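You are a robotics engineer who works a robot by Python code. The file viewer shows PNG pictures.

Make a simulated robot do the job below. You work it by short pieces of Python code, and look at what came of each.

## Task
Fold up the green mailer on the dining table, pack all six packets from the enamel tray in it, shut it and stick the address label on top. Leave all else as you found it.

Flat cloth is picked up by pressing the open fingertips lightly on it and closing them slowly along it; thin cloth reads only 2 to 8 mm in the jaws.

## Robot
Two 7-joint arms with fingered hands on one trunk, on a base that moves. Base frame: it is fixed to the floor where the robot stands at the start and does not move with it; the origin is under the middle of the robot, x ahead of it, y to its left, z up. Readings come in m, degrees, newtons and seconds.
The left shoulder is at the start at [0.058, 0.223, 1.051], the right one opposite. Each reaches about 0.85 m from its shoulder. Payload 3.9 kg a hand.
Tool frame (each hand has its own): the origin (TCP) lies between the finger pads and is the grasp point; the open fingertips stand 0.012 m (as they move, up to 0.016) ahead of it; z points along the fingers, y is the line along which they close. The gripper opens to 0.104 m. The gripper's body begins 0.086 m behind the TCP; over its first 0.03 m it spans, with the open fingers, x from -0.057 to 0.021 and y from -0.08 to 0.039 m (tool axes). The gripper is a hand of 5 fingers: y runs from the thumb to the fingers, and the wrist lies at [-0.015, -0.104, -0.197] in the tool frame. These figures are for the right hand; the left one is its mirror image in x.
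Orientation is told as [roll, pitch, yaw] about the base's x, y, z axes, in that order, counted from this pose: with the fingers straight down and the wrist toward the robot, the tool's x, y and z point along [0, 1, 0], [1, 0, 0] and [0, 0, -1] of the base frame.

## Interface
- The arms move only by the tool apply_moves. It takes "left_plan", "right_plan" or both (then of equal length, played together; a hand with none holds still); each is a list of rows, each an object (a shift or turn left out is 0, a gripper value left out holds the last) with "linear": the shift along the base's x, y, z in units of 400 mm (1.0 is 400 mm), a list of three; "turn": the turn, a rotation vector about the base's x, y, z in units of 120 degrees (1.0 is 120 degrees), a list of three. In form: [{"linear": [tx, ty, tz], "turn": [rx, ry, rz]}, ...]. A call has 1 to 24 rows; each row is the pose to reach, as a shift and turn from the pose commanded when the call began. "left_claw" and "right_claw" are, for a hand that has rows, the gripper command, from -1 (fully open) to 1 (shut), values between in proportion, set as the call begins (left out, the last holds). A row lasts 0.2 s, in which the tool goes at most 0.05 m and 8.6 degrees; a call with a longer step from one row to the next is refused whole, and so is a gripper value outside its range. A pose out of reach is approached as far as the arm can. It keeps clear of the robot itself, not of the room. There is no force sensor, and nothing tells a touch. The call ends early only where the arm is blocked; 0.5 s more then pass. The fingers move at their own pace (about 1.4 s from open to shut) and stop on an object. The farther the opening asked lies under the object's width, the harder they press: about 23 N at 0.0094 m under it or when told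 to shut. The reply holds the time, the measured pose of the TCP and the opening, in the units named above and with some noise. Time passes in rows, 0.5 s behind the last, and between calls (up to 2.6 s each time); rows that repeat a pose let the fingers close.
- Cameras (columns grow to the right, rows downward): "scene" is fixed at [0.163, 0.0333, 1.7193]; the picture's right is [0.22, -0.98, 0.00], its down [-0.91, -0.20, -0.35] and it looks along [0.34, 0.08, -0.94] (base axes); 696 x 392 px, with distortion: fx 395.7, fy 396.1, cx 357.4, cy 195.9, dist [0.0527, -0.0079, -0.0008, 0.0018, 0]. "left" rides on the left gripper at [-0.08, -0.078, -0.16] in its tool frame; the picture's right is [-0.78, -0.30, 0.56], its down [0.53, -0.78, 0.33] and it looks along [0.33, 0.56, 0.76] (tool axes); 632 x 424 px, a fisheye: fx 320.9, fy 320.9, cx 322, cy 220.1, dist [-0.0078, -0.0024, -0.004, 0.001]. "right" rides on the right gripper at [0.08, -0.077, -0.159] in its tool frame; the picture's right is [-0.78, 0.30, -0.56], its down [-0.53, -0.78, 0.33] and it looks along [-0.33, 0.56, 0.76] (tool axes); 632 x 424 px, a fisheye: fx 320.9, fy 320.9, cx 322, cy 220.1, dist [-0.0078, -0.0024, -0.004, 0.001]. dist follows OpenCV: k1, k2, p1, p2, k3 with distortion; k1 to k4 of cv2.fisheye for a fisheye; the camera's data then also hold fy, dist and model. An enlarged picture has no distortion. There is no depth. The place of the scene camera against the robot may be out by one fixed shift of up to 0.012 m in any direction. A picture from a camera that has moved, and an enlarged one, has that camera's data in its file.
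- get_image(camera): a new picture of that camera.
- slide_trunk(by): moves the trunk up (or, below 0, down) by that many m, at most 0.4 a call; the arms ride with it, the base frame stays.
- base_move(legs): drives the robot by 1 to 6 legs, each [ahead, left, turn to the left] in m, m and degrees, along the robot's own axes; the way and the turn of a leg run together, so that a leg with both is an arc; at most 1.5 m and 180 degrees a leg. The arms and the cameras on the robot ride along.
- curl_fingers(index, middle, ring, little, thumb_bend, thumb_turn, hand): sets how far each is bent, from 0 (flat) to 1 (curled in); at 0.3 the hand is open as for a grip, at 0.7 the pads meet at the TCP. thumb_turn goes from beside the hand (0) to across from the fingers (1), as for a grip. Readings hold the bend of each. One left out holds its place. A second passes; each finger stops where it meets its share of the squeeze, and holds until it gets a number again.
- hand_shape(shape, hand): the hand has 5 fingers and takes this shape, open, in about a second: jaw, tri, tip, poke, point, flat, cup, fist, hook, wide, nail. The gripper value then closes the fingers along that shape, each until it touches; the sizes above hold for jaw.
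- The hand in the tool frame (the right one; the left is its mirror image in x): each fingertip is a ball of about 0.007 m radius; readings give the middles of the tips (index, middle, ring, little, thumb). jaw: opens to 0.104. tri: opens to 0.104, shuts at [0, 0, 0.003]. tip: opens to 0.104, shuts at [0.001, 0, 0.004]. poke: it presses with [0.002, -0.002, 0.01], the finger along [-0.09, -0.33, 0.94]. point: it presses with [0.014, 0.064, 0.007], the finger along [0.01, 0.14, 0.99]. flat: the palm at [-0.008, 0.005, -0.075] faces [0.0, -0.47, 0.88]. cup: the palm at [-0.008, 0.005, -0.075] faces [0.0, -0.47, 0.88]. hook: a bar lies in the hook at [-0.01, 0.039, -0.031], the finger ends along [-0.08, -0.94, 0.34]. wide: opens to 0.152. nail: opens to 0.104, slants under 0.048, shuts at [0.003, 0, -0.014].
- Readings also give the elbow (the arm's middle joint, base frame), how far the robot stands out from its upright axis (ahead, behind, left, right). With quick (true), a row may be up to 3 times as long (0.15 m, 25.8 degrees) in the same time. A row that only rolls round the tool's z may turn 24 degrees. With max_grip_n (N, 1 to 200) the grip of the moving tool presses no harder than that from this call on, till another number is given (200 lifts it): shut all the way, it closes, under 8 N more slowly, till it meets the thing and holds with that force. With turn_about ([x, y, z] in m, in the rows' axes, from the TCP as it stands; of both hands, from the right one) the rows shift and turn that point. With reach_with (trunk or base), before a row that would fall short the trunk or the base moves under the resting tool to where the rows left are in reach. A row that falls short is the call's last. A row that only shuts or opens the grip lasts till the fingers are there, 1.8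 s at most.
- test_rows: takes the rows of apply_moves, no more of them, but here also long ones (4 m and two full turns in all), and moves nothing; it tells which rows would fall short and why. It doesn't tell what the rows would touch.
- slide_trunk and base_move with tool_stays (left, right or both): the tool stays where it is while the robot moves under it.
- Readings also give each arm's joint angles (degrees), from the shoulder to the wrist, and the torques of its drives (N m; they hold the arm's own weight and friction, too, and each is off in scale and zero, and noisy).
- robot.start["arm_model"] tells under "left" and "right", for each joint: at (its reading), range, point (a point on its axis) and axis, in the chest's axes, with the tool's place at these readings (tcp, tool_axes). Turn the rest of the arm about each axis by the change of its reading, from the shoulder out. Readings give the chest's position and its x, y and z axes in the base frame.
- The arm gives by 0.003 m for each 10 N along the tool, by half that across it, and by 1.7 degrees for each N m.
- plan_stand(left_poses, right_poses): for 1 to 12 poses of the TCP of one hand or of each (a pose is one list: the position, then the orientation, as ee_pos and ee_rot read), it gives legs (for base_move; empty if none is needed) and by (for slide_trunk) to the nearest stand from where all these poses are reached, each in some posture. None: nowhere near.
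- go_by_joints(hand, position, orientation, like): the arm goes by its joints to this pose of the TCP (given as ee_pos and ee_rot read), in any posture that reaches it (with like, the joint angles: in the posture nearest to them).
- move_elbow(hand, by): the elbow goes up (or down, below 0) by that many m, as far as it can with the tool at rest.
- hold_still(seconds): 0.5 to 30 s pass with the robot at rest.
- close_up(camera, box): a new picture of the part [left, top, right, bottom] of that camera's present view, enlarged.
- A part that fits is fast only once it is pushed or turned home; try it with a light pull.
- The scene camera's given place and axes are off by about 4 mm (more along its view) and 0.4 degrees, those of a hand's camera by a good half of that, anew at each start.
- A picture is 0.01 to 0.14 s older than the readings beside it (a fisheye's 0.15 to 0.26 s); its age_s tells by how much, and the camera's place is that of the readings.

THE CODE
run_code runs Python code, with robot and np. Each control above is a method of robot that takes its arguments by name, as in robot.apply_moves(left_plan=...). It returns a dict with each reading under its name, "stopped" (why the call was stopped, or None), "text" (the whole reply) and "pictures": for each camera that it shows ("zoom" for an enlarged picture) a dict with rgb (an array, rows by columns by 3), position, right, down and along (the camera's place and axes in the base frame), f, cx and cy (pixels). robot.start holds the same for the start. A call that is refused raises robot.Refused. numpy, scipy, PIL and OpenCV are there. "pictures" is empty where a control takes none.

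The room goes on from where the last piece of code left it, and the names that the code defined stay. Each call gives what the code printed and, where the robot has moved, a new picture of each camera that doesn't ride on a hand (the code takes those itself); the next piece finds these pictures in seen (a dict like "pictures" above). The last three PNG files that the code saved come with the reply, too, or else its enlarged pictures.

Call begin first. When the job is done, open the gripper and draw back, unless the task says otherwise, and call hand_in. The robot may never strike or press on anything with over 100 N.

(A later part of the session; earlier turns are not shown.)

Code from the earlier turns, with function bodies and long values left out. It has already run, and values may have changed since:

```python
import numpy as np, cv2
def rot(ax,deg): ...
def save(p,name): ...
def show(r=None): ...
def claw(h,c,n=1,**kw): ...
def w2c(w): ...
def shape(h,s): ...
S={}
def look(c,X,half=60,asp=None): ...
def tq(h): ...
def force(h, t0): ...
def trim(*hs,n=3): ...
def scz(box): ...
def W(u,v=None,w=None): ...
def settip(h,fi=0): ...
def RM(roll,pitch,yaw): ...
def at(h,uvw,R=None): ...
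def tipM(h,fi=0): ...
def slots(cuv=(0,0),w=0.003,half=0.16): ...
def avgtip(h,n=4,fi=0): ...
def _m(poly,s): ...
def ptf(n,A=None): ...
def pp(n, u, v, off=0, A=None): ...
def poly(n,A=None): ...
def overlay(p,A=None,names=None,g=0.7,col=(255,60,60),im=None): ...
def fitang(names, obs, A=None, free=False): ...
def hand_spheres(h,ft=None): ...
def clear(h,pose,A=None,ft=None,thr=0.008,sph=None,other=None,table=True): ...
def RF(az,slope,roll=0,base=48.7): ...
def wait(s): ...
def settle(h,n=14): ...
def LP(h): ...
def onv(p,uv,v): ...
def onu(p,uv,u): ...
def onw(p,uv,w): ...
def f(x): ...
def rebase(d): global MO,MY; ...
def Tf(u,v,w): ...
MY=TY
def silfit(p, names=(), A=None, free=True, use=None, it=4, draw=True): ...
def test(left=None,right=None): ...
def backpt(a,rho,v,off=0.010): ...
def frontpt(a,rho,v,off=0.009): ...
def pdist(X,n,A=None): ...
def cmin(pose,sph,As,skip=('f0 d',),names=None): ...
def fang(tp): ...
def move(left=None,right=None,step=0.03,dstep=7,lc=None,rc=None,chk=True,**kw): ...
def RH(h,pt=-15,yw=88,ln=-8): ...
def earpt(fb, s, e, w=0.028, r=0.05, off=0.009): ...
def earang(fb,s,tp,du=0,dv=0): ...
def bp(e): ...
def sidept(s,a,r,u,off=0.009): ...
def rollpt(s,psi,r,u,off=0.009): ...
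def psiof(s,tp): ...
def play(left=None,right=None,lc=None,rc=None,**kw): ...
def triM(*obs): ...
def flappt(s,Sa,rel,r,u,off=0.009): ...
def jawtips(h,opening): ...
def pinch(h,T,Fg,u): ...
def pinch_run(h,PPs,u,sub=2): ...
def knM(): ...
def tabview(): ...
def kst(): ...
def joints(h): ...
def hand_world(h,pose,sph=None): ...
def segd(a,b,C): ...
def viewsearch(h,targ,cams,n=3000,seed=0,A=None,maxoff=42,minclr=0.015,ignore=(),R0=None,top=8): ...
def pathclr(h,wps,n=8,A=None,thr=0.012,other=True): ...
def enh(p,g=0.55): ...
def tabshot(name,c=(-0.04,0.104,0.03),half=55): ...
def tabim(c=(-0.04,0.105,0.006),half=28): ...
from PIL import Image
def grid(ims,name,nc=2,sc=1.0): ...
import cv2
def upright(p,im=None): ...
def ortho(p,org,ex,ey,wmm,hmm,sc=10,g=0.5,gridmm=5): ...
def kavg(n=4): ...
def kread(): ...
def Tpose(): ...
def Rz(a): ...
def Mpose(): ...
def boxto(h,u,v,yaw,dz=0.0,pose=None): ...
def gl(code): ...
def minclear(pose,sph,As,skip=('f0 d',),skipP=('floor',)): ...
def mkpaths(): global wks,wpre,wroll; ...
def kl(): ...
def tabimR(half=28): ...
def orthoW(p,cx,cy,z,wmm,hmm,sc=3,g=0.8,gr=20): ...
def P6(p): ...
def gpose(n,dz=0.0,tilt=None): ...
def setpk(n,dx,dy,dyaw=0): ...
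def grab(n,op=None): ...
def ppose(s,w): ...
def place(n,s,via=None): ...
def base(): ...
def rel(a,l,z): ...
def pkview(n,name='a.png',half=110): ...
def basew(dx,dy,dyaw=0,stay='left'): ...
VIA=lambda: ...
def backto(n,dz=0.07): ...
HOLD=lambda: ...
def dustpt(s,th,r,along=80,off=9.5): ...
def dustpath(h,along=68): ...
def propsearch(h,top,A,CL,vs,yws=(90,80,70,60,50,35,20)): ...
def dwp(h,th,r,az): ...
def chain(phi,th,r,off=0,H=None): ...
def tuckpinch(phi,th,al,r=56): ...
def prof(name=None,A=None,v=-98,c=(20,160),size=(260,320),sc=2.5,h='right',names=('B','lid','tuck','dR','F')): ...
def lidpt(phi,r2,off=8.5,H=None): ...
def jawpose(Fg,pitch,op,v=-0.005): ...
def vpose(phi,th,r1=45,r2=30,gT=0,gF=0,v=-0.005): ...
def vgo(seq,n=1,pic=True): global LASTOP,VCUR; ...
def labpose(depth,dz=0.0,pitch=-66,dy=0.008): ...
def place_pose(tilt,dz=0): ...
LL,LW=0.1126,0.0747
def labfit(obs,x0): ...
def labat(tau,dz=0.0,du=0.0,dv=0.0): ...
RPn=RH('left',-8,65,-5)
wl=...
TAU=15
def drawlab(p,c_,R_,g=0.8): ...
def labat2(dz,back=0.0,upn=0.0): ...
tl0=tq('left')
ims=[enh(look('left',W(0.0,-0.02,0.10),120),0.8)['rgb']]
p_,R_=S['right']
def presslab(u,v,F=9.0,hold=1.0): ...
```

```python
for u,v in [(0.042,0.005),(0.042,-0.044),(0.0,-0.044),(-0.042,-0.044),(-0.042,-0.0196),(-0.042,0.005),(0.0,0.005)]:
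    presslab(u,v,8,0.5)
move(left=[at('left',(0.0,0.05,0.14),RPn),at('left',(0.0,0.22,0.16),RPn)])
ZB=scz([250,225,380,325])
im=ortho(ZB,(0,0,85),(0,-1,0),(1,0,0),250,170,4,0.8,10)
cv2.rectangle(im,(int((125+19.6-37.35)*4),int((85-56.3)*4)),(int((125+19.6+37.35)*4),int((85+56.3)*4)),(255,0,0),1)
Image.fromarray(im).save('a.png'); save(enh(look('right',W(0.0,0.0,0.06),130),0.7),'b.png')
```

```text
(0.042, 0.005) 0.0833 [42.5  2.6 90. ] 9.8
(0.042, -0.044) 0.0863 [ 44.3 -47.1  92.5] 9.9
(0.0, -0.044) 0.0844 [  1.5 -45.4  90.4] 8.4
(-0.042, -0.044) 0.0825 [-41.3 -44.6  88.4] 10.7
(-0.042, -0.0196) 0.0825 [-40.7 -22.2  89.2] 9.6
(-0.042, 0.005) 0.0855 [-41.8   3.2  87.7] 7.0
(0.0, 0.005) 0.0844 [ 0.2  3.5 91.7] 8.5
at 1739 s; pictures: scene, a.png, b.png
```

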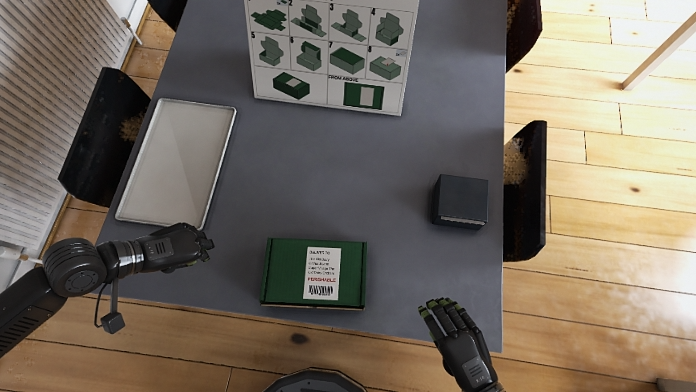

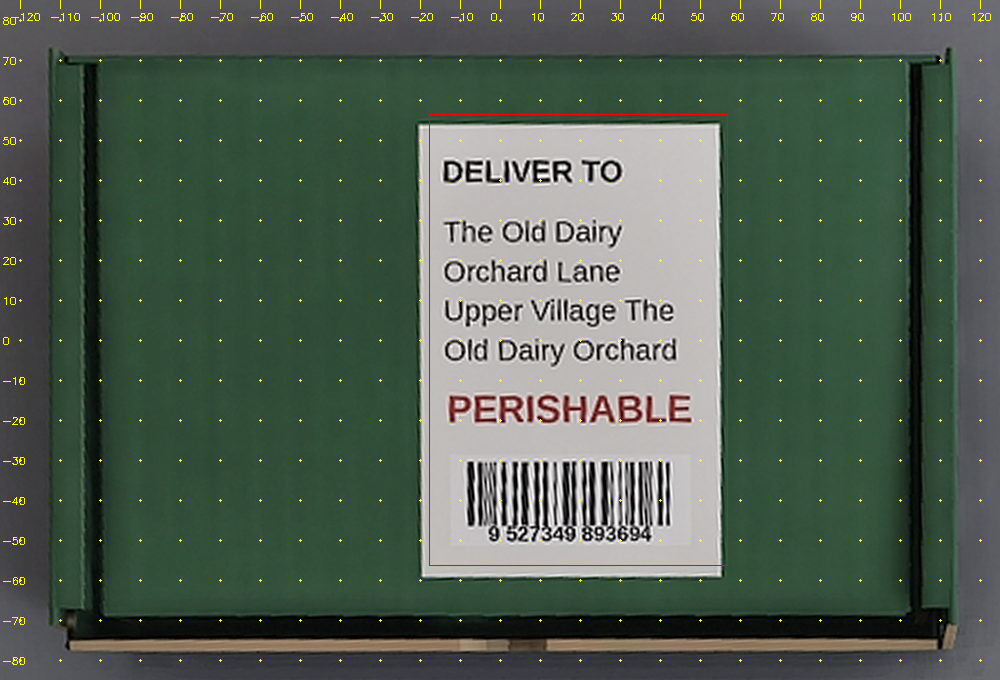

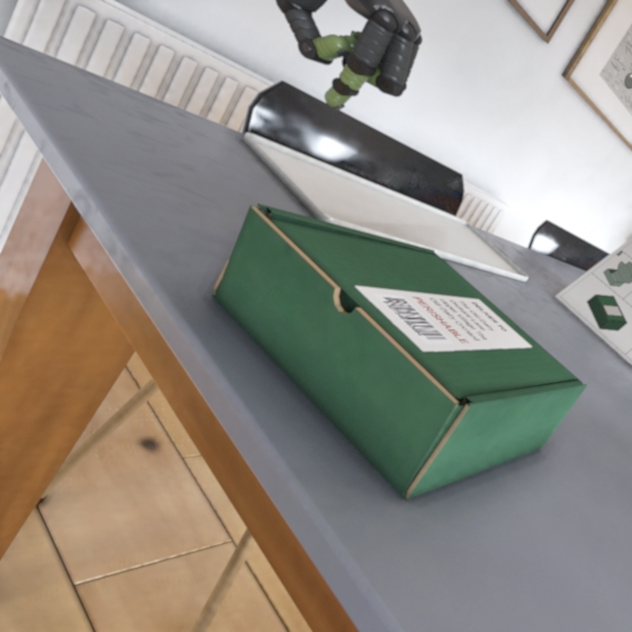

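```python
def labedges():
    Z=scz([285,232,375,312]); im=ortho(Z,(0,-20,85),(0,-1,0),(1,0,0),200,170,6,1.0,0).astype(float)
    g=im.min(2); 
    def edge(prof_,up):
        prof_=prof_.copy(); d_=np.diff(cv2.GaussianBlur(prof_[None].astype(np.float32),(0,0),2)[0])*(1 if up else -1); i=d_.argmax(); w_=np.clip(d_[i-6:i+7],0,None); return (w_@np.arange(i-6,i+7))/w_.sum()
    rowp=g[200:260].mean(0); colp=g[:,400:420].mean(1)
    L_=edge(rowp[300:460],True)+300; T_=edge(colp[130:230],True)+130
    gg=im[...,2]; Bk=edge(gg[50:120,300:900].mean(1),False)+50; Rt=edge(gg[200:800,1120:1199].mean(0),True)+1120
    return np.round(np.array([L_,T_,Bk,Rt])/6,2)
e0=labedges(); print(e0)
move(left=[at('left',(0.0,0.05,0.13),RPn),at('left',(0.0,-0.0196,0.102),RPn)]); trim('left'); t_=tq('left')
move(left=[at('left',(0.0,-0.0196,0.0885),RPn)],step=0.0015); print(tipM('left',0),np.round(force('left',t_),1))
move(left=[at('left',(0.0045,-0.023,0.0885),RPn)],step=0.001); wait(0.5); print(tipM('left',0),np.round(force('left',t_),1))
move(left=[at('left',(0.0045,-0.023,0.105),RPn)],step=0.004)
move(left=[at('left',(0.0,0.05,0.14),RPn),at('left',(0.0,0.22,0.16),RPn)])
e1=labedges(); print(e1,e1-e0)
```

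```text
[ 59.65  31.06  13.66 193.33]
[  1.1 -20.7  91.1] [-0.4 -0.1 -4.2]
[  3.6 -20.5  90.9] [ 1.8 -1.1 -3.7]
[ 59.65  31.04  13.64 193.34] [ 0.   -0.02 -0.02  0.01]
at 1753 s; pictures: scene, 2533_zoom.png, 2548_zoom.png
```

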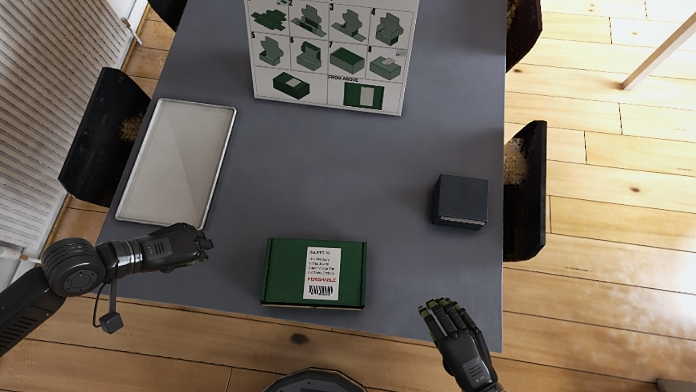

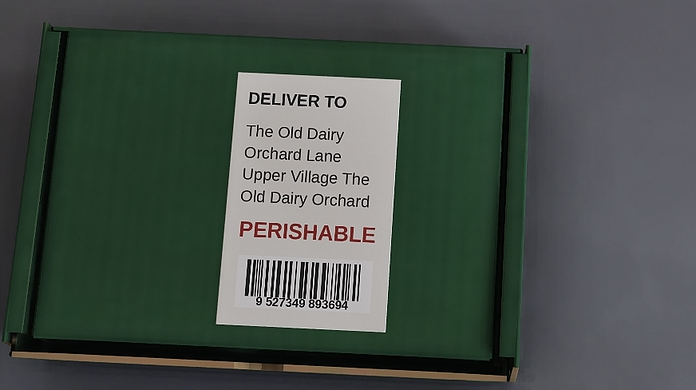

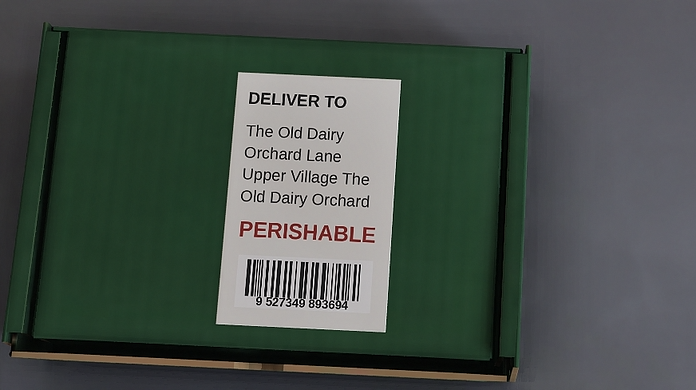

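```python
move(left=[at('left',(0.0,0.05,0.13),RPn),at('left',(-0.01,-0.0196,0.102),RPn)]); trim('left'); t_=tq('left')
move(left=[at('left',(-0.01,-0.0196,0.0892),RPn)],step=0.0015); print(tipM('left',0),np.round(force('left',t_),1))
for u in (-0.004,0.002,0.008):
    move(left=[at('left',(u,-0.0196,0.0895),RPn)],step=0.001); print(tipM('left',0),np.round(force('left',t_),1))
move(left=[at('left',(0.008,-0.0196,0.105),RPn)],step=0.004)
move(left=[at('left',(0.0,0.05,0.14),RPn),at('left',(0.0,0.22,0.16),RPn)])
Z=scz([250,225,380,325]); im=ortho(Z,(0,0,85),(0,-1,0),(1,0,0),250,190,4,0.8,10); Image.fromarray(im).save('a.png')
try: e2=labedges(); print(e2,e2-e0)
except Exception as ex: print(ex)
```

```text
[ -9.2 -18.5  91.2] [ 0.1 -0.9 -2.2]
[ -7.6 -19.5  90.3] [ 2.2 -0.8 -2.3]
[  0.5 -20.   91.6] [ 0.3  1.8 -3.4]
[  3.9 -17.8  92. ] [ 1.7 -0.6 -2.5]
[ 59.65  31.03  13.63 193.33] [ 0.   -0.03 -0.03  0.  ]
at 1768 s; pictures: scene, a.png
```

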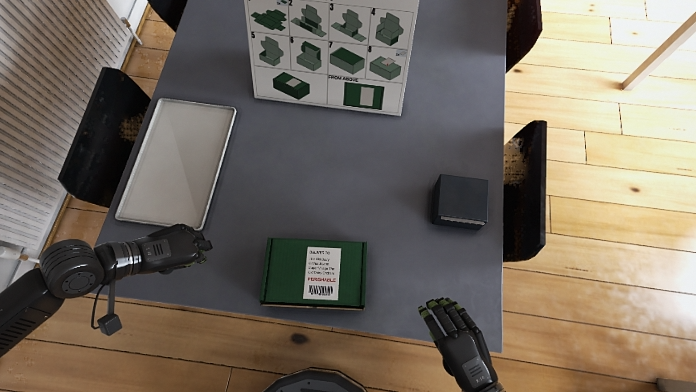

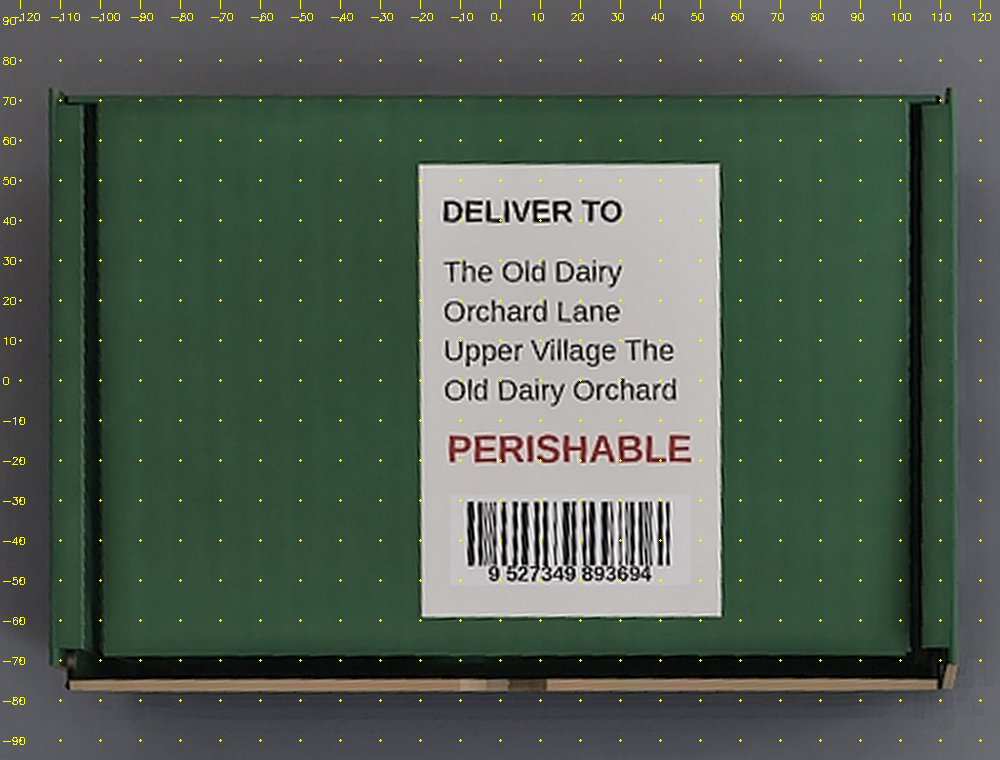

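```python
shape('right','poke'); settle('right')
RFp=RM(0,-68,8)
wr=[at('right',(-0.12,-0.10,0.12),RFp),at('right',(-0.10,-0.03,0.068),RFp)]
wl=[at('left',(0.02,0.10,0.13),RPn),at('left',(0.035,0.0,0.104),RPn)]
pathclr('right',wr,thr=0.012); print(clear('right',at('right',(-0.08,-0.03,0.068),RFp),other=wl[-1],thr=0.015))
move(left=wl,right=wr); trim('left','right'); t_=tq('left')
move(left=[at('left',(0.035,0.0,0.084),RPn)],step=0.002); print(tipM('left',0),np.round(force('left',t_),1))
t0=tq('right')
for u in (-0.087,-0.082,-0.078,-0.075):
    move(right=[at('right',(u,-0.03,0.068),RFp)],step=0.0015); print(u,tipM('right',0),np.round(force('right',t0),1))
save(enh(look('left',W(-0.06,-0.02,0.085),120),0.8),'a.png')
wait(2)
move(right=[at('right',(-0.10,-0.03,0.068),RFp)],step=0.002)
save(enh(look('left',W(-0.06,-0.02,0.085),120),0.8),'b.png')
```

```text
right [0.71, 0.93, 0.95, 0.96, 1.0, 1.0] [0.0029 0.0011 0.0029]
F/f0 d:-5 tuck/f0 d:4 lid/f0 d:7 F/f0 m:10
[36.1  1.4 91.6] [ 0.5 -0.9 -7.7]
-0.087 [-88.  -30.1  69.8] [1.  0.4 0. ]
-0.082 [-85.7 -30.2  66.1] [ 4.1 -0.1 -0.1]
-0.078 [-81.1 -32.1  67.3] [7.9 3.  0.5]
-0.075 [-76.4 -31.5  67.8] [8.6 4.6 1.3]
at 1791 s; pictures: scene, a.png, b.png
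```

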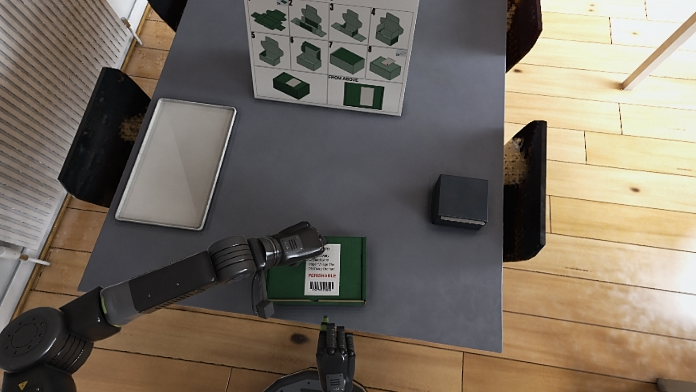

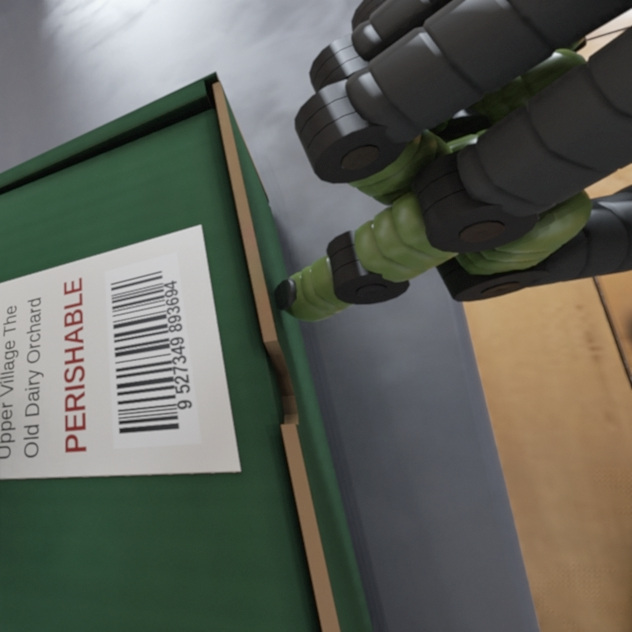

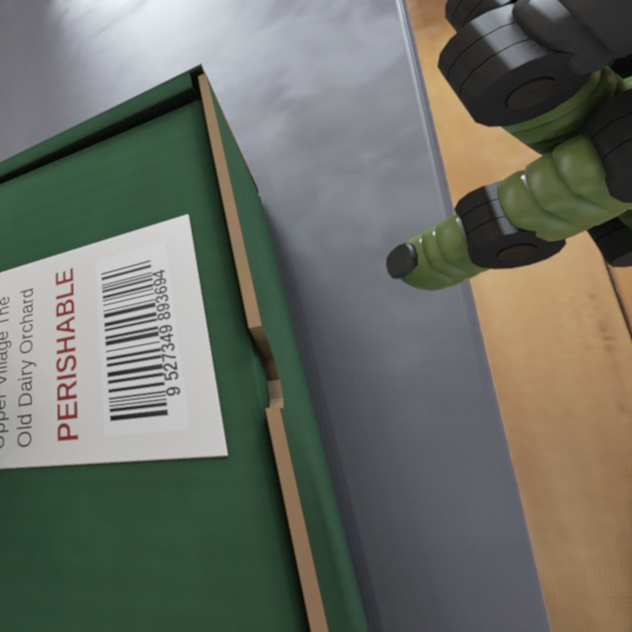

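```python
move(left=[at('left',(0.035,0.0,0.11),RPn)],step=0.004)
move(left=[at('left',(0.02,0.10,0.16),RPn),(W(-0.03,0.30,0.21),RM(0,-20,-55))],right=[at('right',(-0.13,-0.12,0.14),RM(0,-55,15)),(W(-0.10,-0.27,0.20),RM(0,-35,35))])
shape('left','jaw'); shape('right','jaw'); move(left=[S['left']],right=[S['right']],lc=-1,rc=-1)
wait(15)
Z=scz([250,220,380,320]); Image.fromarray(ortho(Z,(0,0,85),(0,-1,0),(1,0,0),260,200,4,0.8,10)).save('a.png')
save(enh(look('right',W(0.0,0.0,0.05),120),0.7),'b.png'); save(enh(look('left',W(0.0,0.0,0.05),120),0.7),'c.png'); show()
```

```text
left [0.2139 0.4501 0.9713] [0.0, -20.0, -45.1] w 0.0993 err [-0.4 -0.6  2.3] 0.2 q [67.4, 85.5, -64.6, 111.4, 121.8, -40.8, -41.8] elb [-0.1832, 0.6583, 1.1237]
right [ 0.2399 -0.1238  0.9601] [-0.1, -35.0, 44.7] w 0.0966 err [-1.4 -0.8  1.1] 0.1 q [83.1, 97.7, -95.9, 128.9, -45.5, 7.2, 124.2] elb [-0.1294, -0.4414, 1.1386]
t 1814.0 stopped None
at 1816 s; pictures: scene, a.png, b.png, c.png
```

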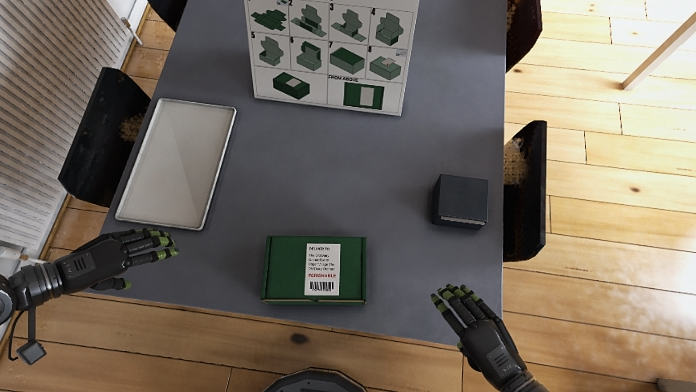

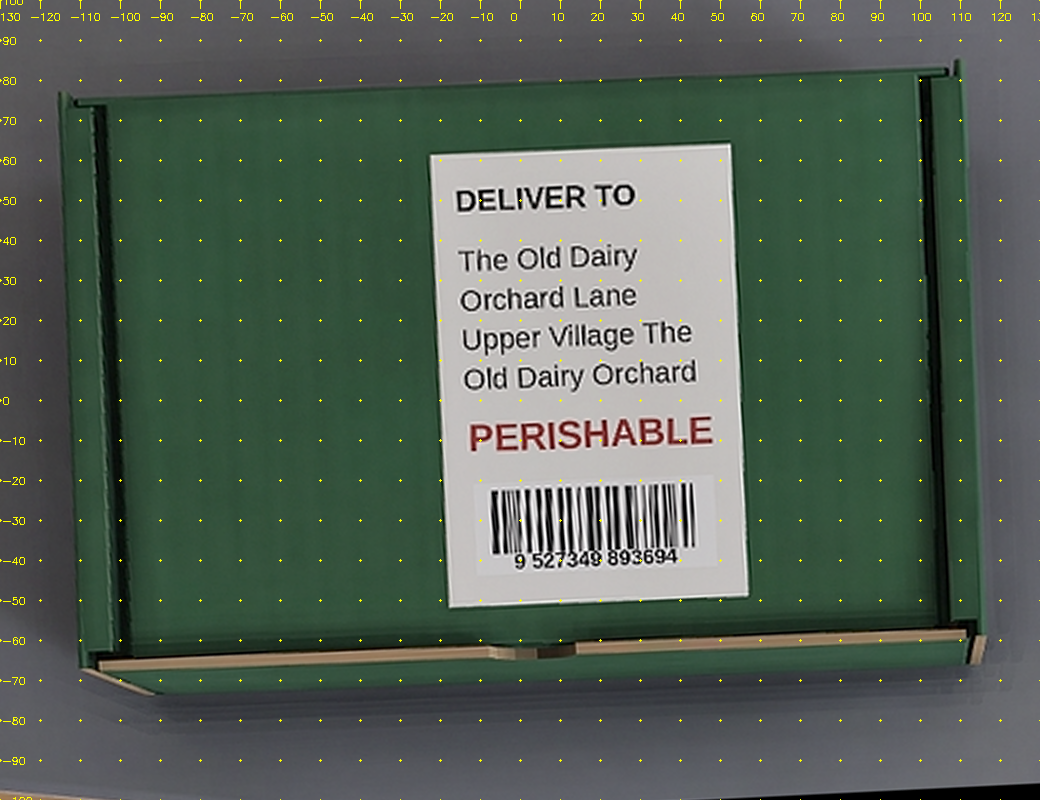

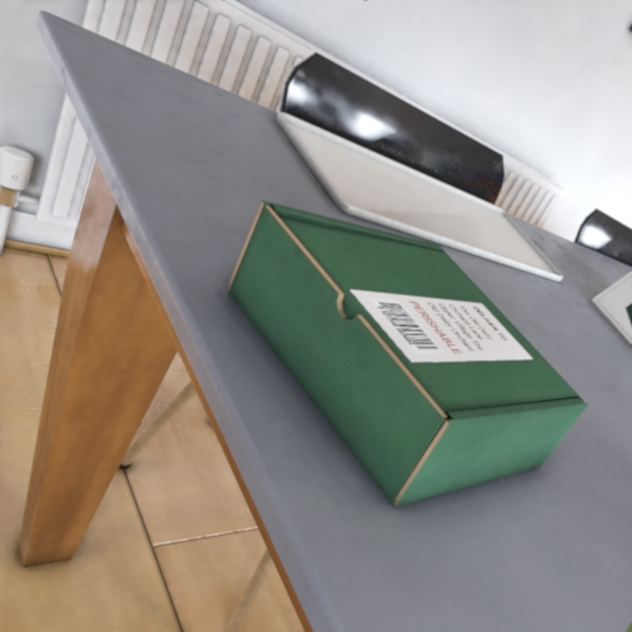

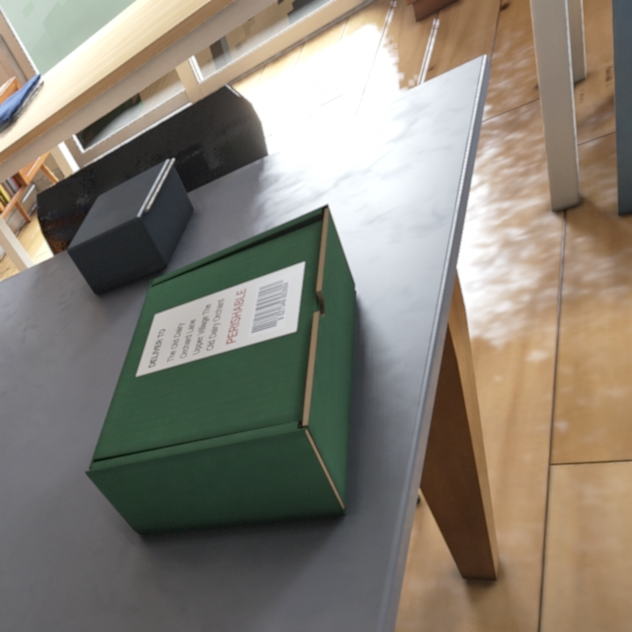

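Request:
hand_in()

```text
Handed in.
```

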